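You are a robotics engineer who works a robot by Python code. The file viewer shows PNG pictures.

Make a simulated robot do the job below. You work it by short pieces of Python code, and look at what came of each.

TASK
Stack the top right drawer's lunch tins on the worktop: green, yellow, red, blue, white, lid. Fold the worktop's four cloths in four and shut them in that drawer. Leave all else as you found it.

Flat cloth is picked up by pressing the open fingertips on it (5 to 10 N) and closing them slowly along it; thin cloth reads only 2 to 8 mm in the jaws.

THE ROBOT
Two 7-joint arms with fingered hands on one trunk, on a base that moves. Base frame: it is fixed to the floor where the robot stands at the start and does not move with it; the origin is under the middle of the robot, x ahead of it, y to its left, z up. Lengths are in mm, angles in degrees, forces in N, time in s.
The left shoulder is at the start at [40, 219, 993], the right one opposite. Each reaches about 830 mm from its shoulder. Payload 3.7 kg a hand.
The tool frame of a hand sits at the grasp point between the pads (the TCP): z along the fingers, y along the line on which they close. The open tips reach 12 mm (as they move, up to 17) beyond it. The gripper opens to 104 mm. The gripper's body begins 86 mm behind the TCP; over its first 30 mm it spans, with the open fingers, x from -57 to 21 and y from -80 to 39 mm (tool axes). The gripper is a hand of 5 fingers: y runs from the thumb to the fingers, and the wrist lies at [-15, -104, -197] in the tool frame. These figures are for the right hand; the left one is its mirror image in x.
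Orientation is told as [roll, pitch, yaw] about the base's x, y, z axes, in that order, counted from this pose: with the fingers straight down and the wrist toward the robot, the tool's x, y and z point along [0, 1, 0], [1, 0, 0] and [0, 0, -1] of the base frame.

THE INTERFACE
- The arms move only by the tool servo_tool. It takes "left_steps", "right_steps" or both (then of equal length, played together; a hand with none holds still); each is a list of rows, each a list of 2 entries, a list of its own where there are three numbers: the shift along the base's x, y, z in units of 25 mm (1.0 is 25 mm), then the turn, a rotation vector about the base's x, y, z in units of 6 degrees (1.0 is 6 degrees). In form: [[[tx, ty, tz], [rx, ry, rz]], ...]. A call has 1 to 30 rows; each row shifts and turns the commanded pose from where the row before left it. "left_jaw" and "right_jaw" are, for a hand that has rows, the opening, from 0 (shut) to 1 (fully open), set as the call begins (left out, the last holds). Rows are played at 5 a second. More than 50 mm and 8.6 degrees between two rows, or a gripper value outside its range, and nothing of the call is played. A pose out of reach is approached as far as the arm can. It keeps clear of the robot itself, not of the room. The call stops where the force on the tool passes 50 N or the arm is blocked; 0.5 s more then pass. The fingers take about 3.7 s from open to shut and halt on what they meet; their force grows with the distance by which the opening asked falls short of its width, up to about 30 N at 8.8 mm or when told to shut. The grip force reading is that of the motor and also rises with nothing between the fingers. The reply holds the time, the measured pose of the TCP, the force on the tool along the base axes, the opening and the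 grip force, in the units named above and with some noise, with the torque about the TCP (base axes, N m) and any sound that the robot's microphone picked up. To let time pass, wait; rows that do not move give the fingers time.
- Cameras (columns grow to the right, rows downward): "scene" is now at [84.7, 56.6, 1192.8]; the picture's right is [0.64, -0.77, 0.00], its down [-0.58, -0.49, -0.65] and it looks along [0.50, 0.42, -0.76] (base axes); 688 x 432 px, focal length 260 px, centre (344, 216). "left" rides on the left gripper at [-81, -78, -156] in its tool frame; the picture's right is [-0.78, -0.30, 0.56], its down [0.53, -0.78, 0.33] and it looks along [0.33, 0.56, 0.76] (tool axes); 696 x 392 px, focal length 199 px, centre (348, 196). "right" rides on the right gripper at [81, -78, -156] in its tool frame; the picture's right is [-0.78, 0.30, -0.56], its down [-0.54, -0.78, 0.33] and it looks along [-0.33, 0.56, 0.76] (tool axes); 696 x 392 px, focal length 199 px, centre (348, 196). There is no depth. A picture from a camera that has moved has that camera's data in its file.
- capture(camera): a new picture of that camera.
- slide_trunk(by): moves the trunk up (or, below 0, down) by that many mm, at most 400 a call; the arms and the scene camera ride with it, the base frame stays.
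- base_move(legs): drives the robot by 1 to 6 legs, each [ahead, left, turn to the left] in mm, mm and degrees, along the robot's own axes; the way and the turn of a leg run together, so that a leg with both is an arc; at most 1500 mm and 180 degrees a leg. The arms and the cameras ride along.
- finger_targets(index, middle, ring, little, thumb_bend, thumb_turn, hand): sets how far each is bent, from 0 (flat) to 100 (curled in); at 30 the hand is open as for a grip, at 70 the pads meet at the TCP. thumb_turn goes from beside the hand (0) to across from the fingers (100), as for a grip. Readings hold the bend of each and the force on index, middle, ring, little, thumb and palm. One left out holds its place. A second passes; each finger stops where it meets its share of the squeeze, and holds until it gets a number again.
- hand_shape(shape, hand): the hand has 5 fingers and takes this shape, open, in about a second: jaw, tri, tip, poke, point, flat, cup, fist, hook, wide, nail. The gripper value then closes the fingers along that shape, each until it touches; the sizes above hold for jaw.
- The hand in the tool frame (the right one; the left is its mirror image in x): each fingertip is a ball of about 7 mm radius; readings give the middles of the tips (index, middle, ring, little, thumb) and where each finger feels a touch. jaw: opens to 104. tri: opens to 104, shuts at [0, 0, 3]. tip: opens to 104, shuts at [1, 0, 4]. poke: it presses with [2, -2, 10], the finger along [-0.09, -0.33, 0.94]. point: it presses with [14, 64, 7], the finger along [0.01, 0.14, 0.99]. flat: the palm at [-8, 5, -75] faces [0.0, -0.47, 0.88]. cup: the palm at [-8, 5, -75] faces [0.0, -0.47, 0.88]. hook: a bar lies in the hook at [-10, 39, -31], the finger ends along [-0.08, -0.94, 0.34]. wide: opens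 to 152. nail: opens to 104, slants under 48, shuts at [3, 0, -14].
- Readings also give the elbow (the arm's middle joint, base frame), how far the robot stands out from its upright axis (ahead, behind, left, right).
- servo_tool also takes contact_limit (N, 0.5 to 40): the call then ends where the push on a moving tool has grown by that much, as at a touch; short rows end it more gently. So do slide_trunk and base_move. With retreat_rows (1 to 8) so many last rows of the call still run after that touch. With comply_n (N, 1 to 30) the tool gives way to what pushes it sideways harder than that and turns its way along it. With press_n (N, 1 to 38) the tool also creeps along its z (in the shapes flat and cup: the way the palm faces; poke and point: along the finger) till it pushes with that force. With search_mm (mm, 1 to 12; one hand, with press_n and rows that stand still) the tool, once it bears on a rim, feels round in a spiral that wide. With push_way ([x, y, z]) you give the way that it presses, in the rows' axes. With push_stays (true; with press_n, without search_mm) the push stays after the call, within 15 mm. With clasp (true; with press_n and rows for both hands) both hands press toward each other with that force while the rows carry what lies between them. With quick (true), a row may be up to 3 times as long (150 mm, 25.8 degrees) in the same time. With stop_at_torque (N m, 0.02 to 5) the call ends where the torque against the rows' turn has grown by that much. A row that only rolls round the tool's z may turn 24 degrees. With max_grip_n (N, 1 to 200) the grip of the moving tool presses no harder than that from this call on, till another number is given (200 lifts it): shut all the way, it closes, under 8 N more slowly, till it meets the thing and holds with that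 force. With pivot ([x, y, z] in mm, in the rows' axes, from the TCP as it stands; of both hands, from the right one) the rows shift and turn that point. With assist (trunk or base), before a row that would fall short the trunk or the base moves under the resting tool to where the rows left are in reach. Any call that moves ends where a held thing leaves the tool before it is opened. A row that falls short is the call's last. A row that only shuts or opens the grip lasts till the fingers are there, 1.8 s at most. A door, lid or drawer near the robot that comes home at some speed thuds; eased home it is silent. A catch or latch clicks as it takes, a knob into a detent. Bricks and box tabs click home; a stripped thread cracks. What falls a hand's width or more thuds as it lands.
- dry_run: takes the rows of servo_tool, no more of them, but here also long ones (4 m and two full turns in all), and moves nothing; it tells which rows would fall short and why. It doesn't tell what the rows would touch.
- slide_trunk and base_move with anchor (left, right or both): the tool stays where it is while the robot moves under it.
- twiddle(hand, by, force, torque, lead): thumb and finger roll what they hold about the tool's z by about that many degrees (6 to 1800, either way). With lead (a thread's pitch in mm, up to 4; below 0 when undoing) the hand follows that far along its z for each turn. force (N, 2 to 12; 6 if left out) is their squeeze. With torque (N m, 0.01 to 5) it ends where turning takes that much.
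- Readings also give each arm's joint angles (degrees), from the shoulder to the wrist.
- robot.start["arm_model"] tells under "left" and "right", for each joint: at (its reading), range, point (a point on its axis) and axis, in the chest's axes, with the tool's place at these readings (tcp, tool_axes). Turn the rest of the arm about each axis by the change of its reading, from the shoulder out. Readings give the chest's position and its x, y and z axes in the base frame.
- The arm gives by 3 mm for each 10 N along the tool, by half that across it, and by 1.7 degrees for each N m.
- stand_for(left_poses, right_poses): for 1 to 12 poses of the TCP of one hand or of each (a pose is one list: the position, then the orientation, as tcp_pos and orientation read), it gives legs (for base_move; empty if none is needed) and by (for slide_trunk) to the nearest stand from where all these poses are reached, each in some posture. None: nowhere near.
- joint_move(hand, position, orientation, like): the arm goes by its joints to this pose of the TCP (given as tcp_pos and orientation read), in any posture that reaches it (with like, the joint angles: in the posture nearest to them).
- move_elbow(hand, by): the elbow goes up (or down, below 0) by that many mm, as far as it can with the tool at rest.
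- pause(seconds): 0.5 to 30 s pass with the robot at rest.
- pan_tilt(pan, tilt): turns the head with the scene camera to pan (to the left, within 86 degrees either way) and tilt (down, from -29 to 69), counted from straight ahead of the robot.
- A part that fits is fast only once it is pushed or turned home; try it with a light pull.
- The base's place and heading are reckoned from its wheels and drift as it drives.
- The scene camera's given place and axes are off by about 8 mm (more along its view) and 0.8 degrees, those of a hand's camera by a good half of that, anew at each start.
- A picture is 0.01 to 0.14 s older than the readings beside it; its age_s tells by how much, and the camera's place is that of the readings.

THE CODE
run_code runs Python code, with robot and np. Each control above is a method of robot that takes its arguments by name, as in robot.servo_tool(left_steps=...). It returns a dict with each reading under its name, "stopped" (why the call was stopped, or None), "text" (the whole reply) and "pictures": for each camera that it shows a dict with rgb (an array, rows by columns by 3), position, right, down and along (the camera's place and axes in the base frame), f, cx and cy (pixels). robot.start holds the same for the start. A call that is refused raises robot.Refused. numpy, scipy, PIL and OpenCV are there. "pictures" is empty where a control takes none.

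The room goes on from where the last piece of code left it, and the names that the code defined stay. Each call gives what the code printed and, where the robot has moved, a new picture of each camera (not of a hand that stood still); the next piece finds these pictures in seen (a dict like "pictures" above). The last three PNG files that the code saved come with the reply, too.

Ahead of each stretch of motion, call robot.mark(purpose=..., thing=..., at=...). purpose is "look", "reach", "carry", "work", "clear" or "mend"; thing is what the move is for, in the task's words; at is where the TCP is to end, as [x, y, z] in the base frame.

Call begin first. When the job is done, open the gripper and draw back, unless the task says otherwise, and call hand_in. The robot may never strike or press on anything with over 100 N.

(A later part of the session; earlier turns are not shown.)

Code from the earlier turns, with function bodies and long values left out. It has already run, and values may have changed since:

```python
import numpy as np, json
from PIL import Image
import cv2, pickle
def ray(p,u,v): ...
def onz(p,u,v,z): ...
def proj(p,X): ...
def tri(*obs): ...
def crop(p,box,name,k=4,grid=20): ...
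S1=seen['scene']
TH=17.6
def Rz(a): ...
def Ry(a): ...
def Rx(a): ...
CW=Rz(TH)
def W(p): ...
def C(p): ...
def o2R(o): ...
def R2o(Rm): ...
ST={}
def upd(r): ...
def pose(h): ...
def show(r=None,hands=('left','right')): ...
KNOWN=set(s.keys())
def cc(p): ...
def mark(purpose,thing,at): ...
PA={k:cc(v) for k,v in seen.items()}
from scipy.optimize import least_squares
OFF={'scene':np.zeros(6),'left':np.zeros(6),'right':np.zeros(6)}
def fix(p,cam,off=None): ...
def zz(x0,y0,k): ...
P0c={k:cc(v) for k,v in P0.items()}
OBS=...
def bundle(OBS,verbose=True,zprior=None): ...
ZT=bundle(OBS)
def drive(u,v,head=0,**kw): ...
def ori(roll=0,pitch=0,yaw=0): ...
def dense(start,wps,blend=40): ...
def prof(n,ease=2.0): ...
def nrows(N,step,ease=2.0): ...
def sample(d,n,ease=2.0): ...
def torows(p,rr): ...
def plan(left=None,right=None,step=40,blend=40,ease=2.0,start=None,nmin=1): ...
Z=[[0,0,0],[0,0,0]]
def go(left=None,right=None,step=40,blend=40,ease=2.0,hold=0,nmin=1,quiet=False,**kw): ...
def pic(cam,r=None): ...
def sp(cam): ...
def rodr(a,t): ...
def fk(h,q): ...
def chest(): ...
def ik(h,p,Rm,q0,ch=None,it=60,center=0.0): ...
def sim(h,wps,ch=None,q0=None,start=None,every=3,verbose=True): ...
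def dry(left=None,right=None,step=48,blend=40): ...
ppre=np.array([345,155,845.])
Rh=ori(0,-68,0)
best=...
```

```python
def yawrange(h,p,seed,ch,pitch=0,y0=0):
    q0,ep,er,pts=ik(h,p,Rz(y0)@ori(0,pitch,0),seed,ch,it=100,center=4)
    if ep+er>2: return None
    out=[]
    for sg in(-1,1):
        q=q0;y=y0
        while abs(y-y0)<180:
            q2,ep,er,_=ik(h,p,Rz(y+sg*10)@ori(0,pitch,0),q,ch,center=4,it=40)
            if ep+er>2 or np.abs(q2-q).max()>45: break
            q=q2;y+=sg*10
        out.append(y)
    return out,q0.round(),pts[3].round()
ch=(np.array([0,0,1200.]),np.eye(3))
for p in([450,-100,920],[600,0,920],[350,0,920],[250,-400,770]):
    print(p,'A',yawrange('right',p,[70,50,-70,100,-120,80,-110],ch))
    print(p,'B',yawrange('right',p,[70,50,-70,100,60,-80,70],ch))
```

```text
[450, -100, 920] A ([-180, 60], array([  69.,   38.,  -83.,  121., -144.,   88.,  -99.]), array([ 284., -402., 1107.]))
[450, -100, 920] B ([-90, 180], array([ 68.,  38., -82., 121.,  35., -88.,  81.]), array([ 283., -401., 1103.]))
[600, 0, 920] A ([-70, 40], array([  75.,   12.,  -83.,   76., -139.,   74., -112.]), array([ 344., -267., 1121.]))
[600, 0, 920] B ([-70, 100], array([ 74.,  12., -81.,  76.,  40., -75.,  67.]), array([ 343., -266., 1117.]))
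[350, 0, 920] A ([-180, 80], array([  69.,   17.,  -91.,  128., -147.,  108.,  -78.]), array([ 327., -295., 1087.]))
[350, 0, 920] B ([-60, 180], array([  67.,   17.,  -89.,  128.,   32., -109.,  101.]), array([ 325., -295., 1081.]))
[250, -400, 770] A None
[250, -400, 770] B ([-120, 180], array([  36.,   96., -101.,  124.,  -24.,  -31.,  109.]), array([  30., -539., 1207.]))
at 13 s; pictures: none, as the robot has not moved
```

```python
Sx=fix(PA['scene'],'scene');Sf=fix(P0c['scene'],'scene');S1c=fix(cc(S1),'scene')
print('rack top FL',tri((Sf,264,47),(Sx,446,198)),tri((Sf,264,47),(fix(P0c['left'],'left'),194,160)))
print('rack top FR',tri((Sf,515,83),(fix(P0c['right'],'right'),292,80)))
HP=np.array([[x,y,z] for x in(-58,24) for y in(-68,74) for z in(-86,11)]+[[81,-78,-156]],float)
q0=np.array(ST['right_joint angles']);cp,cR=chest()
ppre=np.array([290,155,850.]);Rh=ori(0,-68,0)
q1,ep,er,pts=ik('right',ppre,Rh,[-20,28,8,95,15,28,15]);print(q1)
for t in np.linspace(0,1,13):
    x,Rm,pts,_=fk('right',q0+t*(q1-q0));hp=(cR@(x[:,None]+Rm@HP.T)).T+cp
    i=hp[:,0].argmax();print((cR@x+cp).round(),'front',hp[i].round(),'minz',hp[:,2].min().round(),'maxv',hp[:,1].max().round())
```

```text
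rack top FL (array([ 604.8,  422.5, 1027.1]), array([19.3, 19.3])) (array([ 519.5,  366.2, 1037.7]), array([0.4, 0.4]))
rack top FR (array([ 519.4,  -31.9, 1038.5]), array([0.9, 0.9]))
[-28.8  27.3  12.4  99.1  15.9  30.9  15. ]
[ 301.  563. 1187.] front [ 376.  586. 1273.] minz 1176.0 maxv 645.0
[ 263.  603. 1151.] front [ 363.  603. 1210.] minz 1100.0 maxv 636.0
[ 226.  633. 1144.] front [ 340.  614. 1160.] minz 1064.0 maxv 665.0
[ 205.  647. 1159.] front [ 323.  584. 1298.] minz 1067.0 maxv 685.0
[ 207.  643. 1184.] front [ 360.  547. 1249.] minz 1081.0 maxv 689.0
[ 231.  621. 1204.] front [ 385.  507. 1183.] minz 1095.0 maxv 676.0
[ 272.  580. 1206.] front [ 391.  467. 1106.] minz 1091.0 maxv 644.0
[ 318.  525. 1185.] front [ 384.  494. 1192.] minz 1028.0 maxv 594.0
[ 357.  458. 1138.] front [ 418.  427. 1113.] minz 958.0 maxv 529.0
[ 378.  384. 1072.] front [ 423.  359. 1020.] minz 902.0 maxv 452.0
[374. 306. 994.] front [399. 224. 968.] minz 863.0 maxv 365.0
[344. 229. 917.] front [ 368.  194. 1002.] minz 842.0 maxv 280.0
[290. 155. 850.] front [328. 179. 914.] minz 783.0 maxv 236.0
at 13 s; pictures: none, as the robot has not moved
```

```python
mark('reach','top right drawer handle',ppre)
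r=robot.joint_move(hand='right',position=W(ppre).tolist(),orientation=R2o(CW@Rh).tolist(),like=q1.tolist());show(r,['right'])
```

```text
right p [289.7 155.3 850. ] o [ -0.2 -67.9  -0. ] F [-2.  -2.3  1. ] open 103.8 gf 0.1 ff [0.0, 0.0, 0.0, 0.1, 0.0, 0.0] q [-29.  28.  12.  99.  17.  30.  14.] elb [-207.  187.  918.]
base [-126.   558.7] -1.1 chest [-124.5  556.  1172.1] t 18.6
at 19 s; pictures: scene, right
```

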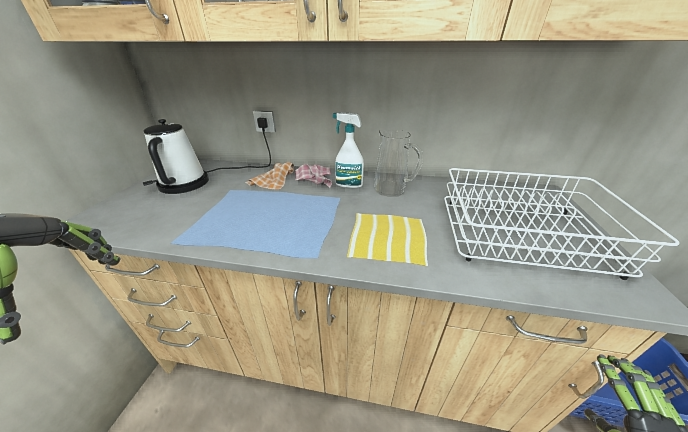

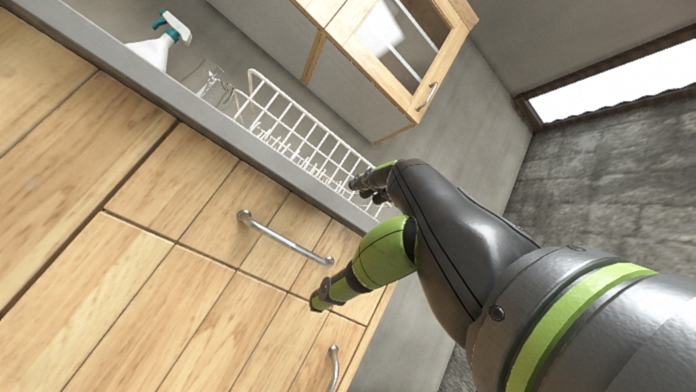

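```python
PB={k:cc(v) for k,v in seen.items()}
def topview(p,ur,vr,z,name=None,k=1.5,grid=50,ret=False):
    us=np.arange(ur[1],ur[0],-1/k);vs=np.arange(vr[1],vr[0],-1/k)
    U,V=np.meshgrid(us,vs,indexing='ij');D=np.stack([U,V,np.full_like(U,z)],-1)-p['position']
    zc=D@p['along'];zc=np.where(zc>1,zc,np.nan)
    mx=np.nan_to_num(p['cx']+p['f']*(D@p['right'])/zc-0.5,nan=-9).astype('f4');my=np.nan_to_num(p['cy']+p['f']*(D@p['down'])/zc-0.5,nan=-9).astype('f4')
    im=cv2.remap(np.ascontiguousarray(p['rgb']),mx,my,cv2.INTER_CUBIC)
    if ret: return im
    if grid:
        for u in range(int(np.ceil(ur[0]/grid))*grid,int(ur[1]),grid):
            y=int((ur[1]-u)*k);cv2.putText(im,str(u),(2,y+4),0,0.42,(255,0,0),1)
            for v in range(int(np.ceil(vr[0]/grid))*grid,int(vr[1]),grid):
                cv2.drawMarker(im,(int((vr[1]-v)*k),y),(255,0,0),cv2.MARKER_CROSS,5,1)
        for v in range(int(np.ceil(vr[0]/grid))*grid,int(vr[1]),grid): cv2.putText(im,str(v),(int((vr[1]-v)*k)-14,12),0,0.42,(255,0,0),1)
    if name: Image.fromarray(im).save(name)
    return im
topview(sp('scene'),(380,1060),(-120,1560),ZT,'a.png',k=0.9,grid=100)
crop(PB['scene'],(480,295,620,365),'b.png',8,10)
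crop(PB['right'],(220,190,360,290),'c.png',8,10)
```

```text
at 19 s; pictures: a.png, b.png, c.png
```

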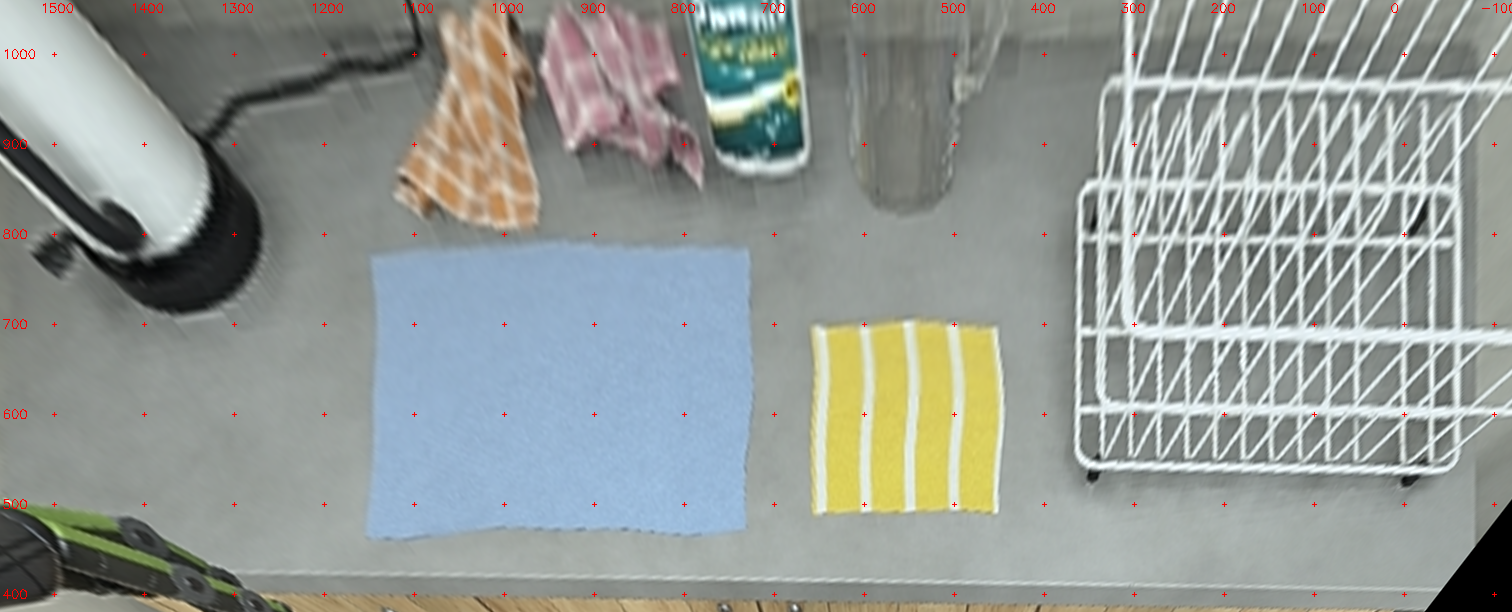

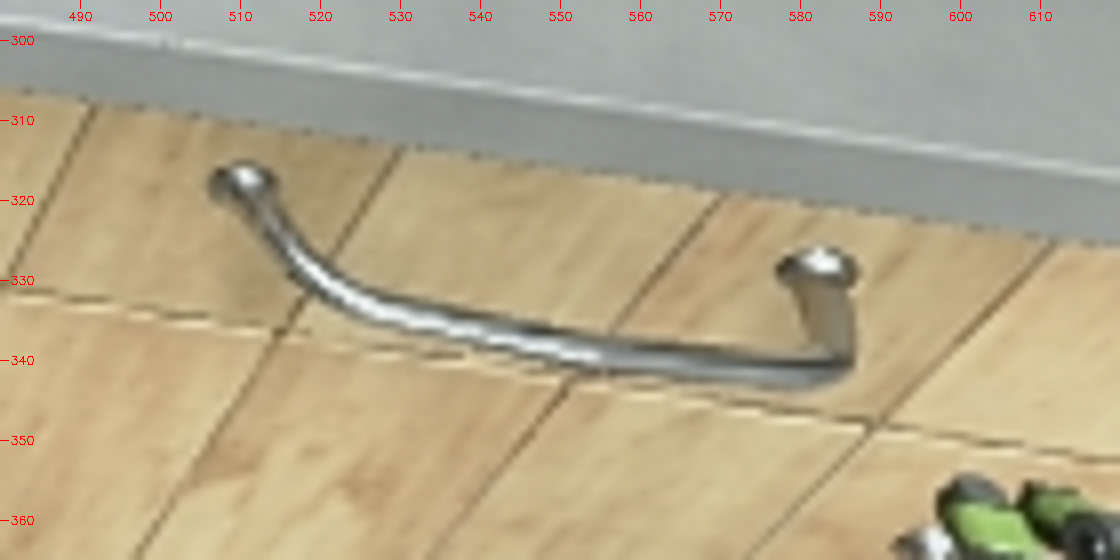

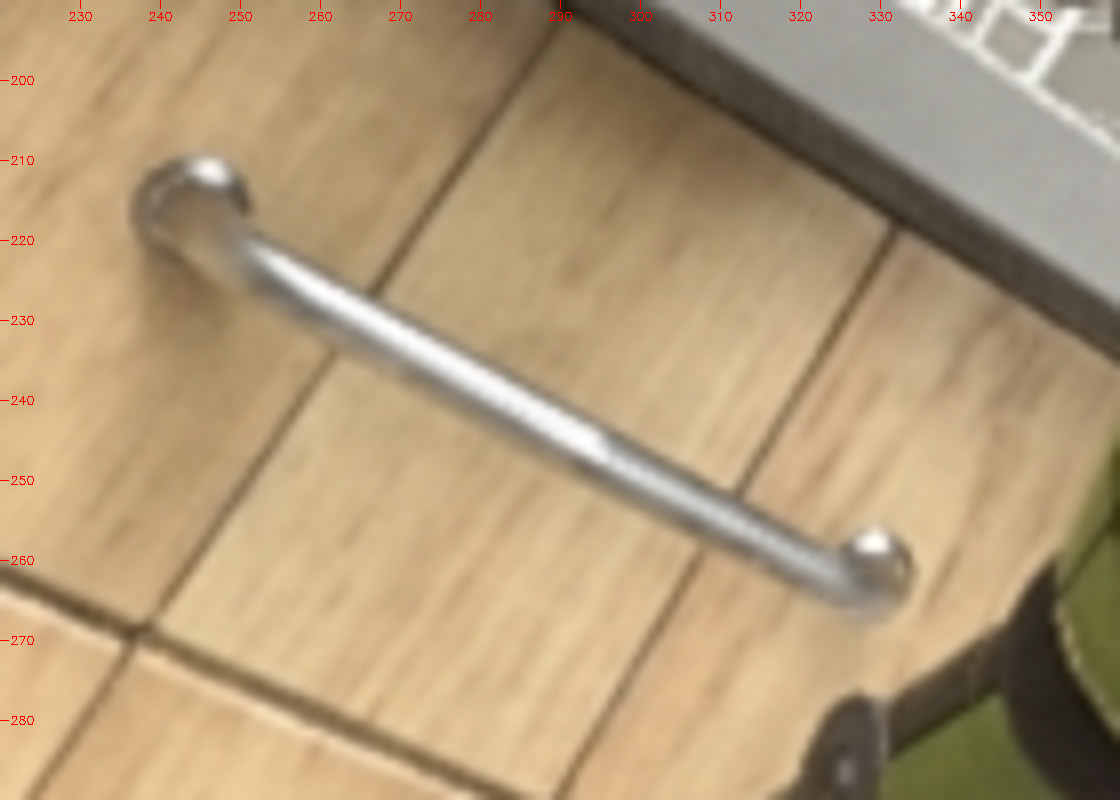

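```python
sb=zz(480,295,8);rb=zz(220,190,8)
OBS.update({'_hlB':[('scene',PB['scene'],sb(243,183)),('right',PB['right'],rb(190,208))],
 '_hrB':[('scene',PB['scene'],sb(817,268)),('right',PB['right'],rb(874,568))],
 '_s1B':[('scene',PB['scene'],sb(282,330)),('right',PB['right'],rb(146,640))],
 '_s2B':[('scene',PB['scene'],sb(572,380)),('right',PB['right'],rb(548,812))]})
ZT=bundle(OBS,False);print(ZT,{c:np.round(OFF[c],2).tolist() for c in OFF})
for n in('_hlB','_hrB','_s1B','_s2B'): print(n,tri(*[(fix(p,c),*uv) for c,p,uv in OBS[n]]))
Sx=fix(PB['scene'],'scene');Rx_=fix(PB['right'],'right')
for z in(808,812,816): print(z,onz(Sx,*sb(600,356),z),onz(Sx,*sb(450,327),z),onz(Sx,*sb(720,368),z))
def onu(p,a,b,u):
    o,d=ray(p,a,b);return o+d*(u-o[0])/d[0]
for u in(405,415):print(onu(Rx_,*rb(560,432),u),onu(Rx_,*rb(720,522),u),onu(Rx_,*rb(400,345),u))
```

```text
914.0338504062785 {'scene': [-6.02, 0.85, 9.38, 0.27, -0.76, -0.14], 'left': [-1.55, 1.27, 0.21, -0.69, -0.01, -0.12], 'right': [3.74, 0.77, 0.35, -0.28, 0.44, 0.18]}
_hlB (array([454.3, 236.1, 805.9]), array([0.1, 0.1]))
_hrB (array([452.5,  75.9, 805.5]), array([0.4, 0.4]))
_s1B (array([454.3, 199.9, 734. ]), array([0.3, 0.3]))
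_s2B (array([451. , 114.8, 734.7]), array([0.2, 0.2]))
808 [409.3 155.2 808. ] [411.7 194.1 808. ] [411.2 122.9 808. ]
812 [406.5 158.1 812. ] [408.9 196.8 812. ] [408.3 126.  812. ]
816 [403.7 161.  816. ] [406.  199.4 816. ] [405.5 129.2 816. ]
[405.  164.5 805.9] [405.  130.2 804.7] [405.  196.  806.7]
[415.  162.1 804.8] [415.  126.6 803.5] [415.  194.6 805.6]
at 19 s; pictures: none, as the robot has not moved
```

```python
pg=np.array([417,165,803.])
mark('reach','top right drawer handle',pg)
r=go(right=[(pg-Rh[:,2]*50,Rh),(pg,Rh)],step=16,right_jaw=0.36)
r=robot.servo_tool(right_steps=[Z],right_jaw=0.0);show(r,['right'])
```

```text
* right joints allow a turn about the tool's z of: [60.0, -220.0]
right p [417.  164.  803.1] o [ -0.1 -67.9   0.2] F [-2.  -2.1  1.1] open 37.9 gf 0.0 ff [0.1, 0.1, 0.0, 0.0, 0.0, 0.1] q [-1. 26. -1. 72. 13. 34. 14.] elb [-74. 197. 887.]
base [-126.   558.7] -1.1 chest [-123.5  556.  1172.2] t 21.8
  * left_mean force: [-0.09, -0.06, -0.25]
  * right_mean force: [-0.04, -2.43, 1.54]
  * right_touch: [[7.4, 4.3, -2.3], [-10.7, 1.7, -0.2], [-27.8, 3.7, -2.6], [-46.9, 3.0, -5.2], [1.2, -6.6, -2.4]]
  * right joints allow a turn about the tool's z of: [60.0, -220.0]
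right p [419.2 164.3 802.7] o [ -2.  -67.9   1.7] F [ 2.7 -2.3  1.1] open 0.5 gf 29.9 ff [14.4, 5.9, 3.8, 8.0, 26.6, 0.1] q [-1. 26. -1. 72. 12. 34. 14.] elb [-73. 197. 887.]
base [-125.9  558.7] -1.1 chest [-122.6  556.  1172. ] t 23.9
at 24 s; pictures: scene, right
```

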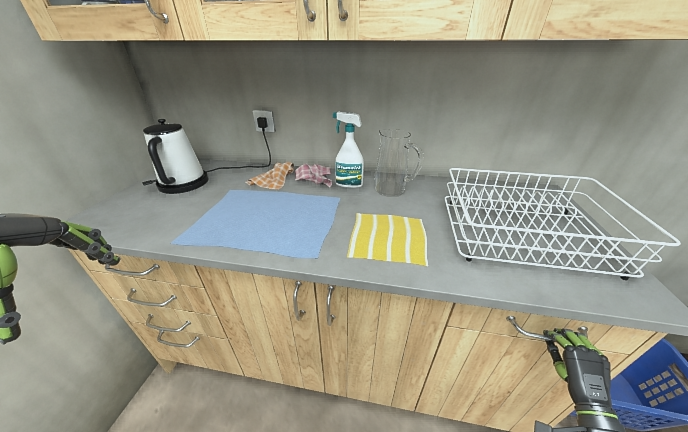

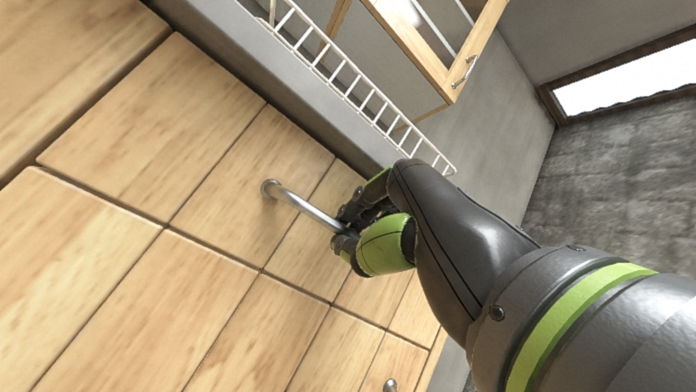

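```python
KNOWN|={'left_mean force','right_mean force','right joints allow a turn about the tool\'s z of','left joints allow a turn about the tool\'s z of'}
p,Rm=pose('right')
pe=p+np.array([-320,3.5,0])
dry(right=[(pe,None)])
mark('work','top right drawer',pe)
r=go(right=[(pe,None)],step=17,ease=3,comply_n=8)
r=robot.pan_tilt(pan=-25,tilt=48);upd(r)
```

```text
7 rows: every row is in reach
  * right_touch: [[6.8, 4.5, -4.1], [-12.0, 0.5, -3.0], [-27.7, 3.0, -3.2], [-46.5, 3.2, -8.2], [0.9, -6.2, -5.7]]
right p [ 97.  165.3 803.1] o [ -4.  -68.3   3.2] F [ 1.3 -5.5  1.1] open 0.0 gf 29.5 ff [13.9, 5.1, 2.3, 8.2, 27.5, 0.0] q [-55.  20.  16.  97.  14.  59.  13.] elb [-319.  224.  986.]
base [-126.   558.7] -1.1 chest [-124.7  555.4 1172. ] t 28.7
at 30 s; pictures: scene, right
```

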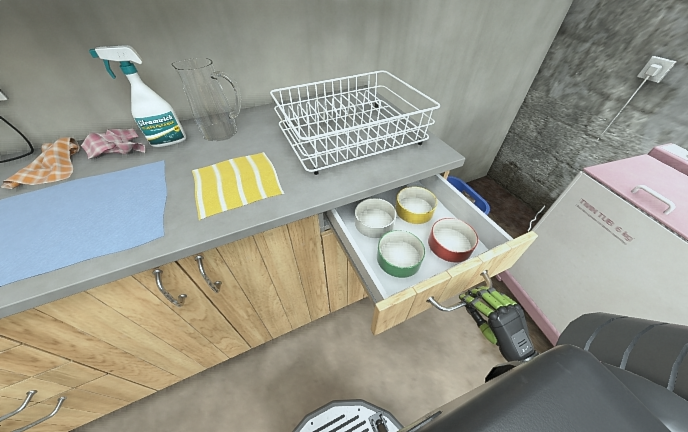

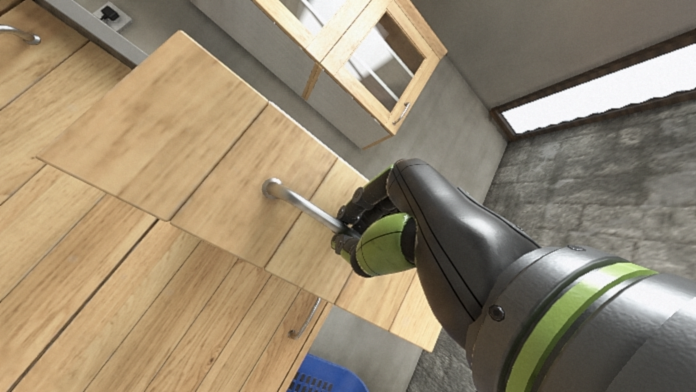

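```python
KNOWN|={'right_touch','left_touch'}
PC={k:cc(v) for k,v in seen.items()}
crop(PC['scene'],(310,160,550,340),'a.png',5,10)
p,Rm=pose('right')
for d in(60,100,140):
    for pit in(0,-12): dry(right=[(p+[-d,0,0],Ry(pit)@Rm)],step=20)
```

```text
4 rows: every row is in reach
4 rows: every row is in reach
6 rows: every row is in reach
6 rows: every row is in reach
8 rows: every row is in reach
8 rows: every row is in reach
at 30 s; pictures: scene, a.png
```

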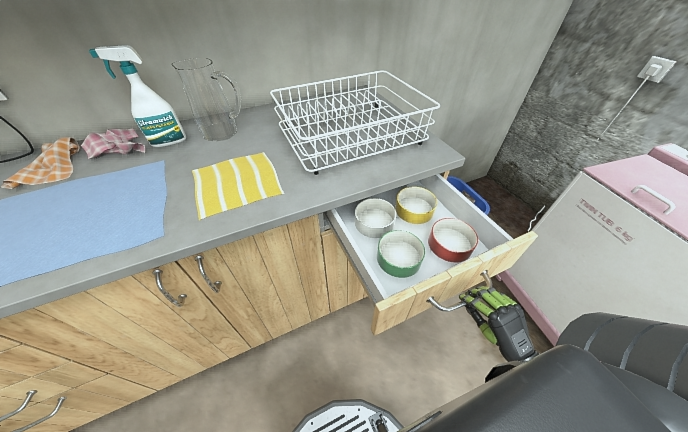

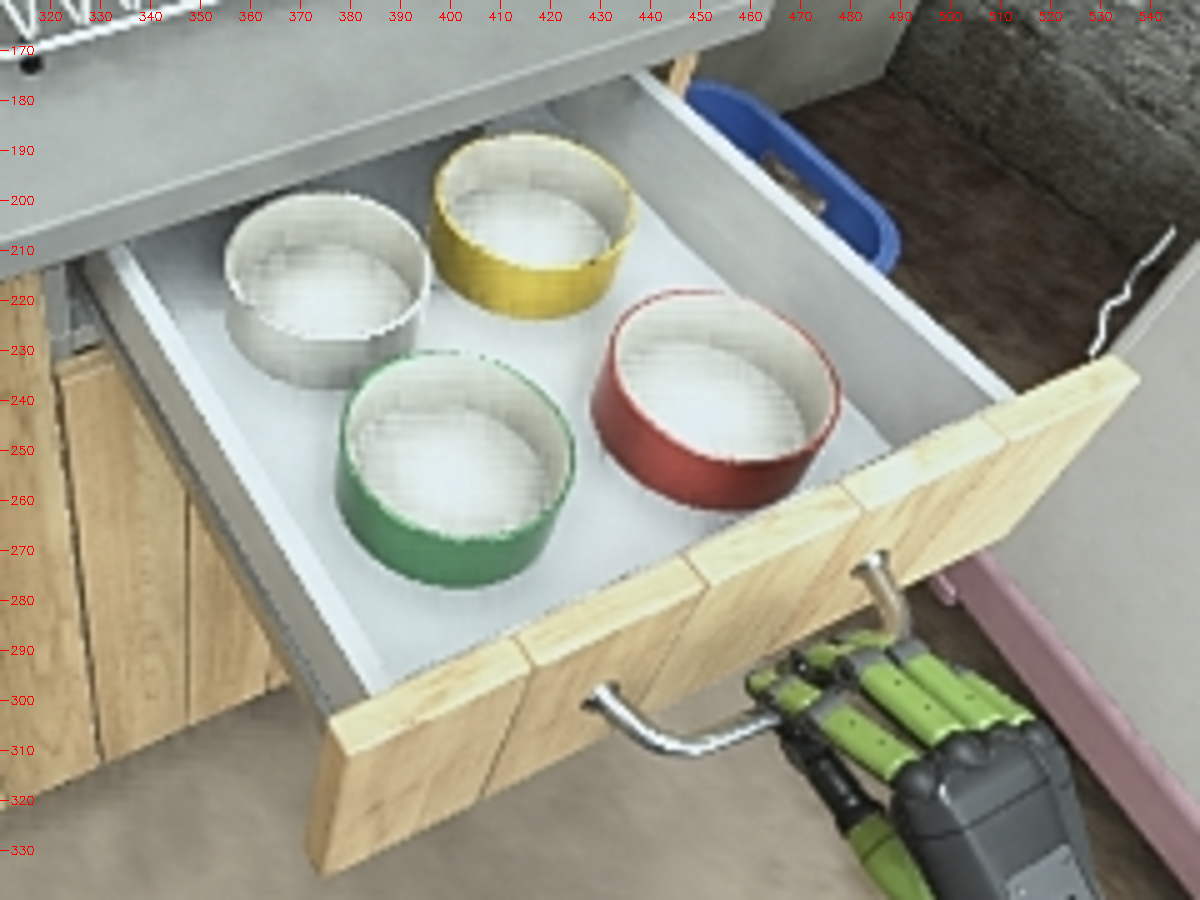

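```python
p,Rm=pose('right');pe=p+[-160,1,0]
dry(right=[(pe,Ry(-8)@Rm)],step=12)
mark('work','top right drawer',pe)
r=go(right=[(pe,Ry(-8)@Rm)],step=12,contact_limit=12)
```

```text
14 rows: every row is in reach
STOPPED: stopped in row 15 (right hand): the force on the tool changed by as much as was asked; the commanded pose now lies on the row's line, as far along as the tool got
  * stopped in row 15 (right hand): the force on the tool changed by as much as was asked; the commanded pose now lies on the row's line, as far along as the tool got
right p [-53.4 167.1 803.7] o [ -8.4 -76.    7.4] F [ 3.5 -3.3  1.1] open 0.2 gf 29.9 ff [14.7, 3.8, 2.3, 11.7, 27.0, 0.0] q [-62.  15.  16.  80.  12.  92.  17.] elb [-350.  250. 1015.]
base [-126.   558.8] -1.1 chest [-125.2  556.  1172.2] t 37.2
at 37 s; pictures: scene, right
```

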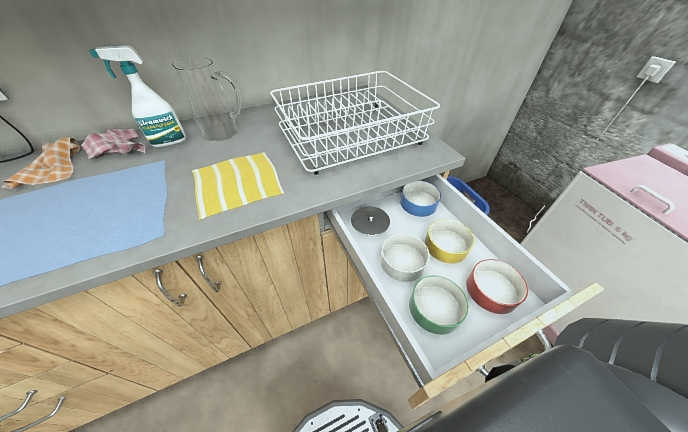

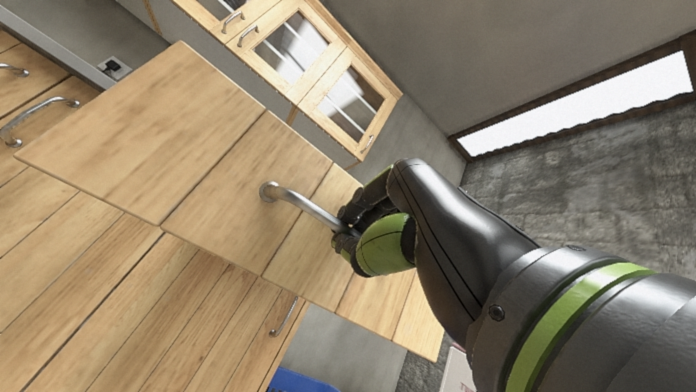

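```python
PD={k:cc(v) for k,v in seen.items()}
def avgpic(cam,n=6):
    ps=[robot.capture(camera=cam)['pictures'][cam] for _ in range(n)]
    p=dict(ps[-1]);p['rgb']=np.mean([q['rgb'].astype(float) for q in ps],0).round().astype('u1')
    for k in('position','right','down','along'): p[k]=np.mean([q[k] for q in ps],0)
    return cc(p)
PD['scene']=avgpic('scene')
crop(PD['scene'],(330,165,490,290),'a.png',8,10)
crop(PD['scene'],(390,245,550,365),'b.png',8,10)
```

```text
at 37 s; pictures: a.png, b.png
```

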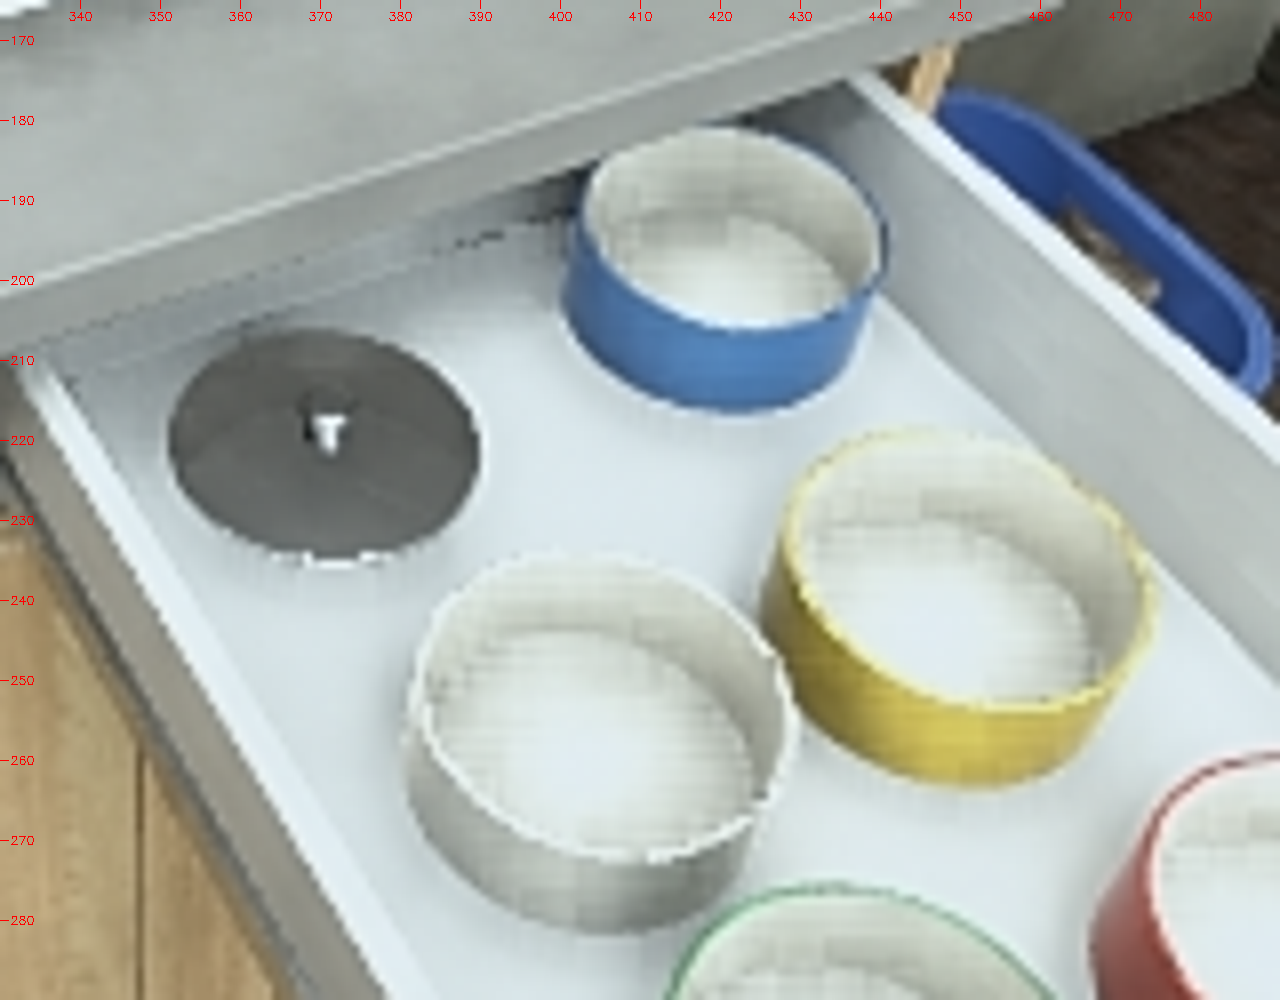

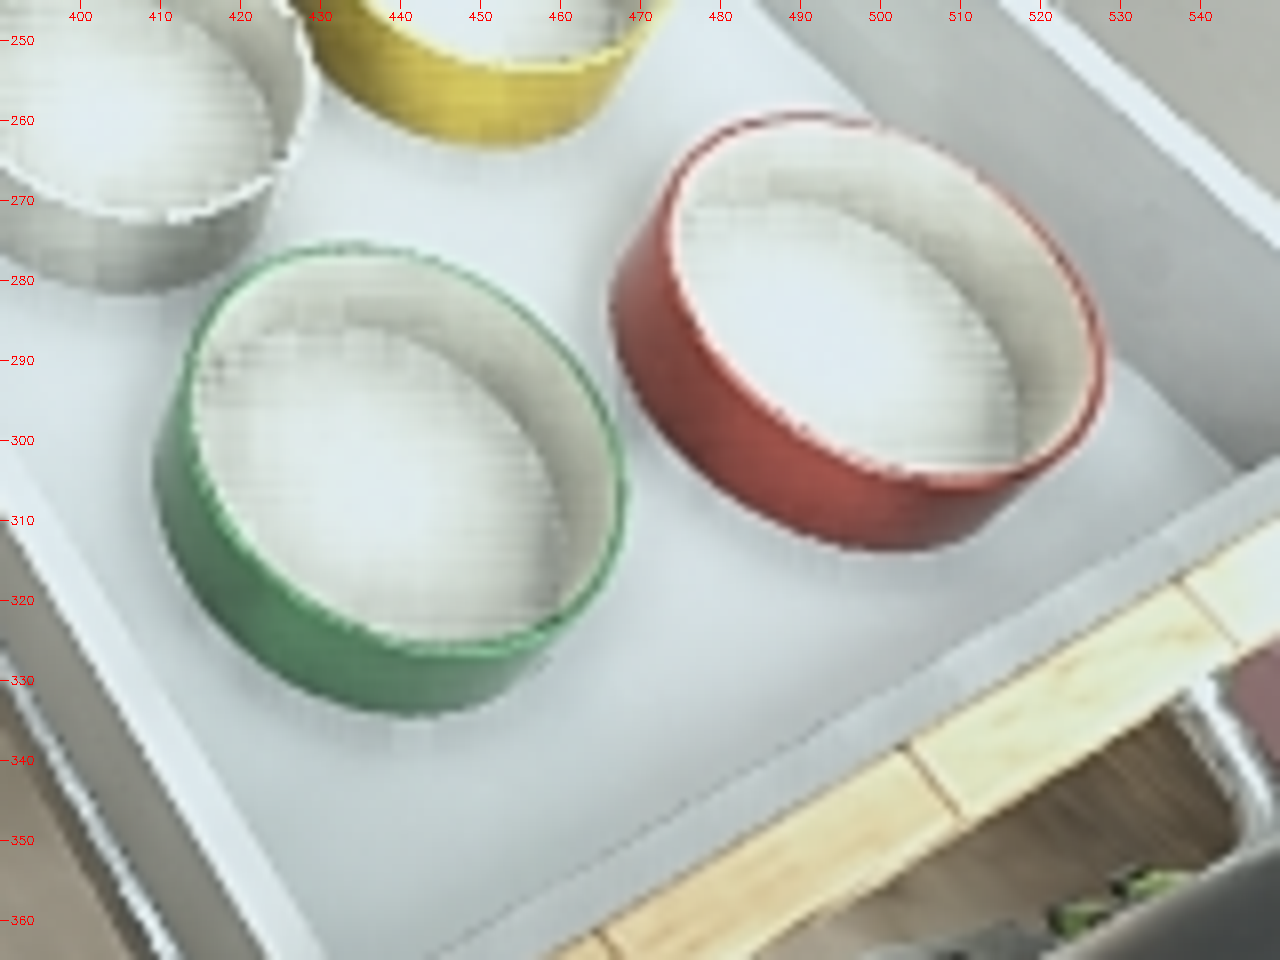

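```python
SC=fix(PC['scene'],'scene');SD=fix(PD['scene'],'scene')
ca=zz(310,160,5);da=zz(330,165,8);db=zz(390,245,8)
RIM={'green':([ca(*x) for x in[(440,351),(341,440),(575,460),(470,540),(520,375),(375,372),(385,510)]],[db(*x) for x in[(345,241),(187,385),(628,490),(470,656),(520,313),(230,280),(260,558),(580,615)]]),
'red':([ca(*x) for x in[(700,289),(611,355),(842,405),(760,463),(790,325),(660,428)]],[db(*x) for x in[(805,112),(664,225),(1108,360),(970,485),(990,190),(770,405),(700,150)]]),
'yellow':([ca(*x) for x in[(525,132),(434,192),(637,208),(550,269),(600,158),(470,246)]],[da(*x) for x in[(915,428),(783,528),(1160,600),(1020,712),(1080,485),(860,652)]]),
'white':([ca(*x) for x in[(320,192),(224,265),(432,272),(335,340),(395,215),(255,315)]],[da(*x) for x in[(575,552),(412,695),(800,720),(640,866),(730,602),(480,812)]]),
'blue':([],[da(*x) for x in[(720,123),(581,215),(890,240),(755,332),(840,165),(635,296)]])}
BOT={'green':[db(*x) for x in[(410,717),(152,480),(235,640),(500,690)]],'red':[db(*x) for x in[(895,551),(609,310),(700,472),(980,525)]],'yellow':[da(*x) for x in[(975,789),(761,610),(840,735),(1060,760)]],'white':[da(*x) for x in[(615,936),(407,760),(480,885),(720,895)]],'blue':[da(*x) for x in[(735,412),(561,290),(620,378),(830,380)]]}
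names=list(RIM);dsh=np.array([150.4,-1.8,0])
def f(x):
    zt,rad,zb=x[:3];res=[]
    for i,n in enumerate(names):
        c=np.r_[x[3+2*i:5+2*i],0]
        res+=[np.linalg.norm((onz(SC,*uv,zt)-c-dsh)[:2])-rad for uv in RIM[n][0]]+[np.linalg.norm((onz(SD,*uv,zt)-c)[:2])-rad for uv in RIM[n][1]]+[np.linalg.norm((onz(SD,*uv,zb)-c)[:2])-rad for uv in BOT[n]]
    return res
x0=np.r_[800,55,750,np.concatenate([np.mean([onz(SD,*uv,800)[:2] for uv in RIM[n][1]],0) for n in names])]
sol=least_squares(f,x0);print(sol.x[:3],np.abs(sol.fun).max(),np.std(sol.fun))
TIN={n:sol.x[3+2*i:5+2*i] for i,n in enumerate(names)};print(TIN);ztin,rtin,zfl=sol.x[:3]
def fitc(pts):
    pts=np.array(pts)[:,:2];A=np.c_[2*pts,np.ones(len(pts))];c=np.linalg.lstsq(A,(pts**2).sum(1),rcond=None)[0];rr=np.sqrt(c[2]+c[:2]@c[:2])
    return c[:2],rr,np.linalg.norm(pts-c[:2],axis=1)-rr
for z in(zfl,zfl+8): print('lid',fitc([onz(SD,*da(*x),z) for x in[(320,329),(168,440),(482,455),(335,560),(430,368),(215,520),(210,365),(440,525)]]))
print('floor corners',onz(SD,*da(75,378),zfl),onz(SD,*da(880,295),zfl),onz(SD,*da(1160,585),zfl),onz(SD,*da(400,262),zfl))
for z in(850,860,870):print(z,'side tops',onz(SD,*da(50,365),z),onz(SD,*da(420,995),z),onz(SD,*da(850,80),z),onz(SD,*da(1280,460),z),'front in',onz(SD,*db(600,862),z))
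print('front top',onz(SD,408,401,877),onz(SD,598,283,877))
```

```text
[826.6  58.1 784.1] 3.251493605812449 1.1585459954172639
{'green': array([114.9, 230.8]), 'red': array([91.1, 79.9]), 'yellow': array([242.7,  89.7]), 'white': array([249.9, 227.4]), 'blue': array([410.4,  58.6])}
lid (array([413.6, 231.8]), np.float64(57.43646310595166), array([ 0.5,  0.9,  1.1, -0.1, -0.8, -0.3, -0.8, -0.5]))
lid (array([407.6, 235.7]), np.float64(56.64803674557293), array([ 0.5,  0.9,  1.1, -0.1, -0.8, -0.3, -0.8, -0.5]))
floor corners [482.8 302.4 784.1] [384.1  -4.6 784.1] [226.4   2.1 784.1] [483.9 157.  784.1]
850 side tops [435.2 332.3 850. ] [180.1 339.  850. ] [438.8 -12.9 850. ] [220.3 -12.1 850. ] front in [  9.  268.8 850. ]
860 side tops [426.4 335.9 860. ] [176.2 342.6 860. ] [429.9  -2.6 860. ] [215.6  -1.7 860. ] front in [  8.5 273.7 860. ]
870 side tops [417.6 339.6 870. ] [172.3 346.1 870. ] [421.    7.7 870. ] [211.    8.6 870. ] front in [  7.9 278.6 870. ]
front top [ -7.  409.6 877. ] [ -9.4 -55.9 877. ]
at 37 s; pictures: none, as the robot has not moved
```

```python
def chest_at(u,v,hd,z=None): return np.array([u,v,z or chest()[0][2]]),Rz(hd)
def relpose(p,Rm,frm,to):
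    # pose given with the base at frm -> the same arm pose with the base at to
    A=Rz(to[2]-frm[2]);return A@(np.array(p,float)-[frm[0],frm[1],0])+[to[0],to[1],0],A@Rm
def base():
    b=ST['robot x, y, heading'];c=C([b[0],b[1],0]);return (c[0],c[1],b[2]-TH)
PICK=(0,760,-25);PLACE=(90,1010,35)
pp,Rp=relpose([115,231,960],ori(0,0,-50),PICK,base());print(pp,R2o(Rp))
p,Rm=pose('right')
wp=[(p+[-38,0,8],ori(0,-76,0)),([-70,120,930],ori(0,-55,-15)),(pp,Rp)]
w,qe=sim('right',wp,every=3);dry(right=wp,step=35)
# left arm
pl,Rl=relpose([140,300,700],ori(0,-10,0),(0,0,0),base())
q0=np.array(ST['left_joint angles']);cp,cR=chest()
q1,ep,er,pts=ik('left',pl,Rl,[-20,20,0,95,-10,45,-10]);print(q1,ep,er,pts[3])
for t in np.linspace(0,1,7):
    x,Rm_,pts,_=fk('left',q0+t*(q1-q0));print((cR@x+cp).round(),R2o(cR@Rm_).round(),(cR@pts[3]+cp).round())
La=fix(PA['left'],'left');b=base()
for z in(100,250): print([ (onz(La,*uv,z)-[b[0],b[1],0])[:2].round() for uv in[(530,280),(545,245),(590,220),(650,217),(545,325),(600,380)]])
Sx=fix(PA['scene'],'scene');print('left end',onz(Sx,143,181,ZT),onz(Sx,72,213,ZT),onz(S1c,255,134,ZT))
```

```text
[193.4 121.7 960. ] [  0.    0.  -26.1]
0 [-53. 167. 804.] q [-62.  14.  17.  80.  11.  92.  17.] err 0 0 elb [-352.  255. 1013.] wr [-270.  153.  750.]
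3 [-80. 143. 873.] q [-63. -14.  54. 102. -16.  75.  55.] err 0 0 elb [-361.  398. 1021.] wr [-303.  158.  862.]
6 [-32. 120. 934.] q [-64. -21.  68. 131. -43.  47.  89.] err 0 0 elb [-355.  435. 1031.] wr [-243.  167.  992.]
8 [ 33. 121. 942.] q [-64.  -8.  66. 142. -79.  35. 131.] err 9 3 elb [-369.  365. 1026.] wr [-166.  154. 1038.]
9 [ 65. 121. 945.] q [-45.  -2.  74. 142. -99.  57. 152.] err 20 6 elb [-309.  330.  943.] wr [-125.  131. 1056.]
10 [ 97. 121. 949.] q [ -34.   11.   72.  142. -113.   74.  170.] err 26 8 elb [-257.  259.  914.] wr [ -69.  114. 1086.]
11 [129. 121. 953.] q [  -2.   14.   65.  142. -135.  109.  170.] err 23 6 elb [-92. 242. 869.] wr [  -4.  119. 1120.]
12 [161. 122. 956.] q [   6.   13.   53.  142. -152.  113.  170.] err 18 2 elb [-47. 249. 869.] wr [  42.  141. 1127.]
13 [193. 122. 960.] q [  10.   11.   46.  140. -162.  113.  170.] err 16 7 elb [-24. 256. 872.] wr [  74.  154. 1129.]
15 rows: right hand would fall short: row 5, 6, 7, 8, 9, 10, 11, 12, 13, 14, 15 (row 5: the arm would meet the robot's body; short by 23.0 mm and 5.0 degrees; another posture of the arm reaches the last pose; with assist the robot looks for a place from which the rows are in reach)
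[-63.   -2.8  23.6 125.5  61.  -26.8 -52.2] 0.002977017111256898 0.0015987443979073638 [-355.5  770.1 1012.4]
[ 152.  956. 1123.] [ 0. -0. -1.] [-140. 1080. 1120.]
[ 155.  983. 1049.] [-4. -1. -3.] [-189. 1056. 1079.]
[142. 999. 967.] [-6. -2. -3.] [-237. 1019. 1046.]
[115. 996. 882.] [-6. -4. -3.] [-281.  969. 1023.]
[ 79. 970. 804.] [-6. -6. -2.] [-317.  909. 1009.]
[ 44. 921. 741.] [-3. -8. -2.] [-343.  841. 1006.]
[ 20. 856. 700.] [  0. -10.  -1.] [-355.  770. 1012.]
[array([156., 207.]), array([250.,  75.]), array([ 268., -102.]), array([ 203., -231.]), array([  8., 266.]), array([-164.,  234.])]
[array([162., 221.]), array([243., 107.]), array([259., -48.]), array([ 202., -160.]), array([ 32., 273.]), array([-118.,  245.])]
left end [ 785.7 1535.7  914. ] [ 545.2 1583.8  914. ] [ 416.5 1515.8  914. ]
at 37 s; pictures: scene
```

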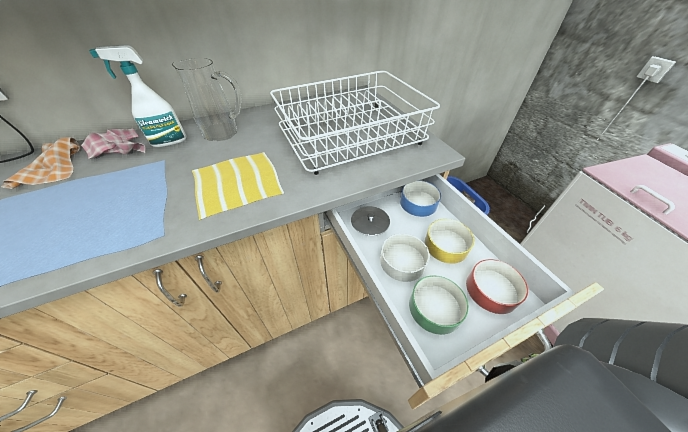

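```python
p,Rm=pose('right');back=(p+[-36,0,8],ori(0,-76,0))
cands=[]
for mid in ([-60,20,920],[-60,-60,910],[-40,80,915]):
  for om in (ori(0,-75,-10),ori(30,-60,-30),ori(0,-55,-40),ori(0,-60,20),ori(-30,-55,30)):
    for mid2 in (([130,-30,960],ori(0,-35,-20)),([200,40,960],ori(0,-50,-10))):
        wp=[back,(mid,om),mid2,(pp,Rp)]
        rows=plan(right=wp,step=40)
        if len(rows['right_steps'])>30: continue
        t=robot.dry_run(**rows)['text'].split('\n')[0]
        print(mid,R2o(om).round(),mid2[0],len(rows['right_steps']),t[:130]);cands.append((wp,t))
```

```text
[-60, 20, 920] [  0. -75. -10.] [130, -30, 960] 18 right hand would fall short: row 17, 18 (row 17: joint 6, 7 at its end (1 is at the shoulder); short by 19.0 mm and 4.0 degrees; a
[-60, 20, 920] [  0. -75. -10.] [200, 40, 960] 21 every row is in reach
[-60, 20, 920] [ 30. -60. -30.] [130, -30, 960] 17 right hand would fall short: row 16, 17 (row 16: joint 6, 7 at its end (1 is at the shoulder); short by 18.0 mm and 4.0 degrees; a
[-60, 20, 920] [ 30. -60. -30.] [200, 40, 960] 21 every row is in reach
[-60, 20, 920] [  0. -55. -40.] [130, -30, 960] 19 right hand would fall short: row 18, 19 (row 18: joint 6, 7 at its end (1 is at the shoulder); short by 19.0 mm and 4.0 degrees; a
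[-60, 20, 920] [  0. -55. -40.] [200, 40, 960] 23 every row is in reach
[-60, 20, 920] [  0. -60.  20.] [130, -30, 960] 19 right hand would fall short: row 18, 19 (row 18: joint 6, 7 at its end (1 is at the shoulder); short by 19.0 mm and 4.0 degrees; a
[-60, 20, 920] [  0. -60.  20.] [200, 40, 960] 21 right hand would fall short: row 14 (row 14: joint 1 at its end (1 is at the shoulder); short by 5.0 mm and 2.0 degrees; another p
[-60, 20, 920] [-30. -55.  30.] [130, -30, 960] 18 right hand would fall short: row 17, 18 (row 17: joint 6, 7 at its end (1 is at the shoulder); short by 19.0 mm and 4.0 degrees; a
[-60, 20, 920] [-30. -55.  30.] [200, 40, 960] 21 every row is in reach
[-60, -60, 910] [  0. -75. -10.] [130, -30, 960] 20 right hand would fall short: row 19, 20 (row 19: joint 6, 7 at its end (1 is at the shoulder); short by 18.0 mm and 4.0 degrees; a
[-60, -60, 910] [  0. -75. -10.] [200, 40, 960] 23 every row is in reach
[-60, -60, 910] [ 30. -60. -30.] [130, -30, 960] 19 right hand would fall short: row 18, 19 (row 18: joint 6, 7 at its end (1 is at the shoulder); short by 19.0 mm and 4.0 degrees; a
[-60, -60, 910] [ 30. -60. -30.] [200, 40, 960] 23 every row is in reach
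[-60, -60, 910] [  0. -55. -40.] [130, -30, 960] 19 right hand would fall short: row 18, 19 (row 18: joint 6, 7 at its end (1 is at the shoulder); short by 19.0 mm and 4.0 degrees; a
[-60, -60, 910] [  0. -55. -40.] [200, 40, 960] 23 every row is in reach
[-60, -60, 910] [  0. -60.  20.] [130, -30, 960] 20 right hand would fall short: row 19, 20 (row 19: joint 6, 7 at its end (1 is at the shoulder); short by 18.0 mm and 4.0 degrees; a
[-60, -60, 910] [  0. -60.  20.] [200, 40, 960] 23 every row is in reach
[-60, -60, 910] [-30. -55.  30.] [130, -30, 960] 20 right hand would fall short: row 19, 20 (row 19: joint 6, 7 at its end (1 is at the shoulder); short by 19.0 mm and 4.0 degrees; a
[-60, -60, 910] [-30. -55.  30.] [200, 40, 960] 23 every row is in reach
[-40, 80, 915] [  0. -75. -10.] [130, -30, 960] 17 right hand would fall short: row 16, 17 (row 16: joint 6, 7 at its end (1 is at the shoulder); short by 19.0 mm and 4.0 degrees; a
[-40, 80, 915] [  0. -75. -10.] [200, 40, 960] 20 every row is in reach
[-40, 80, 915] [ 30. -60. -30.] [130, -30, 960] 17 right hand would fall short: row 16, 17 (row 16: joint 6, 7 at its end (1 is at the shoulder); short by 19.0 mm and 4.0 degrees; a
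[-40, 80, 915] [ 30. -60. -30.] [200, 40, 960] 20 every row is in reach
[-40, 80, 915] [  0. -55. -40.] [130, -30, 960] 19 right hand would fall short: row 6, 7, 8 (row 6: the arm would meet the robot's body; short by 18.0 mm and 6.0 degrees; another po
[-40, 80, 915] [  0. -55. -40.] [200, 40, 960] 22 right hand would fall short: row 6, 7, 8, 17 (row 6: the arm would meet the robot's body; short by 20.0 mm and 6.0 degrees; anothe
[-40, 80, 915] [  0. -60.  20.] [130, -30, 960] 18 right hand would fall short: row 17, 18 (row 17: joint 6, 7 at its end (1 is at the shoulder); short by 18.0 mm and 4.0 degrees; a
[-40, 80, 915] [  0. -60.  20.] [200, 40, 960] 20 every row is in reach
[-40, 80, 915] [-30. -55.  30.] [130, -30, 960] 17 right hand would fall short: row 16, 17 (row 16: joint 6, 7 at its end (1 is at the shoulder); short by 18.0 mm and 4.0 degrees; a
[-40, 80, 915] [-30. -55.  30.] [200, 40, 960] 20 every row is in reach
at 37 s; pictures: scene
```

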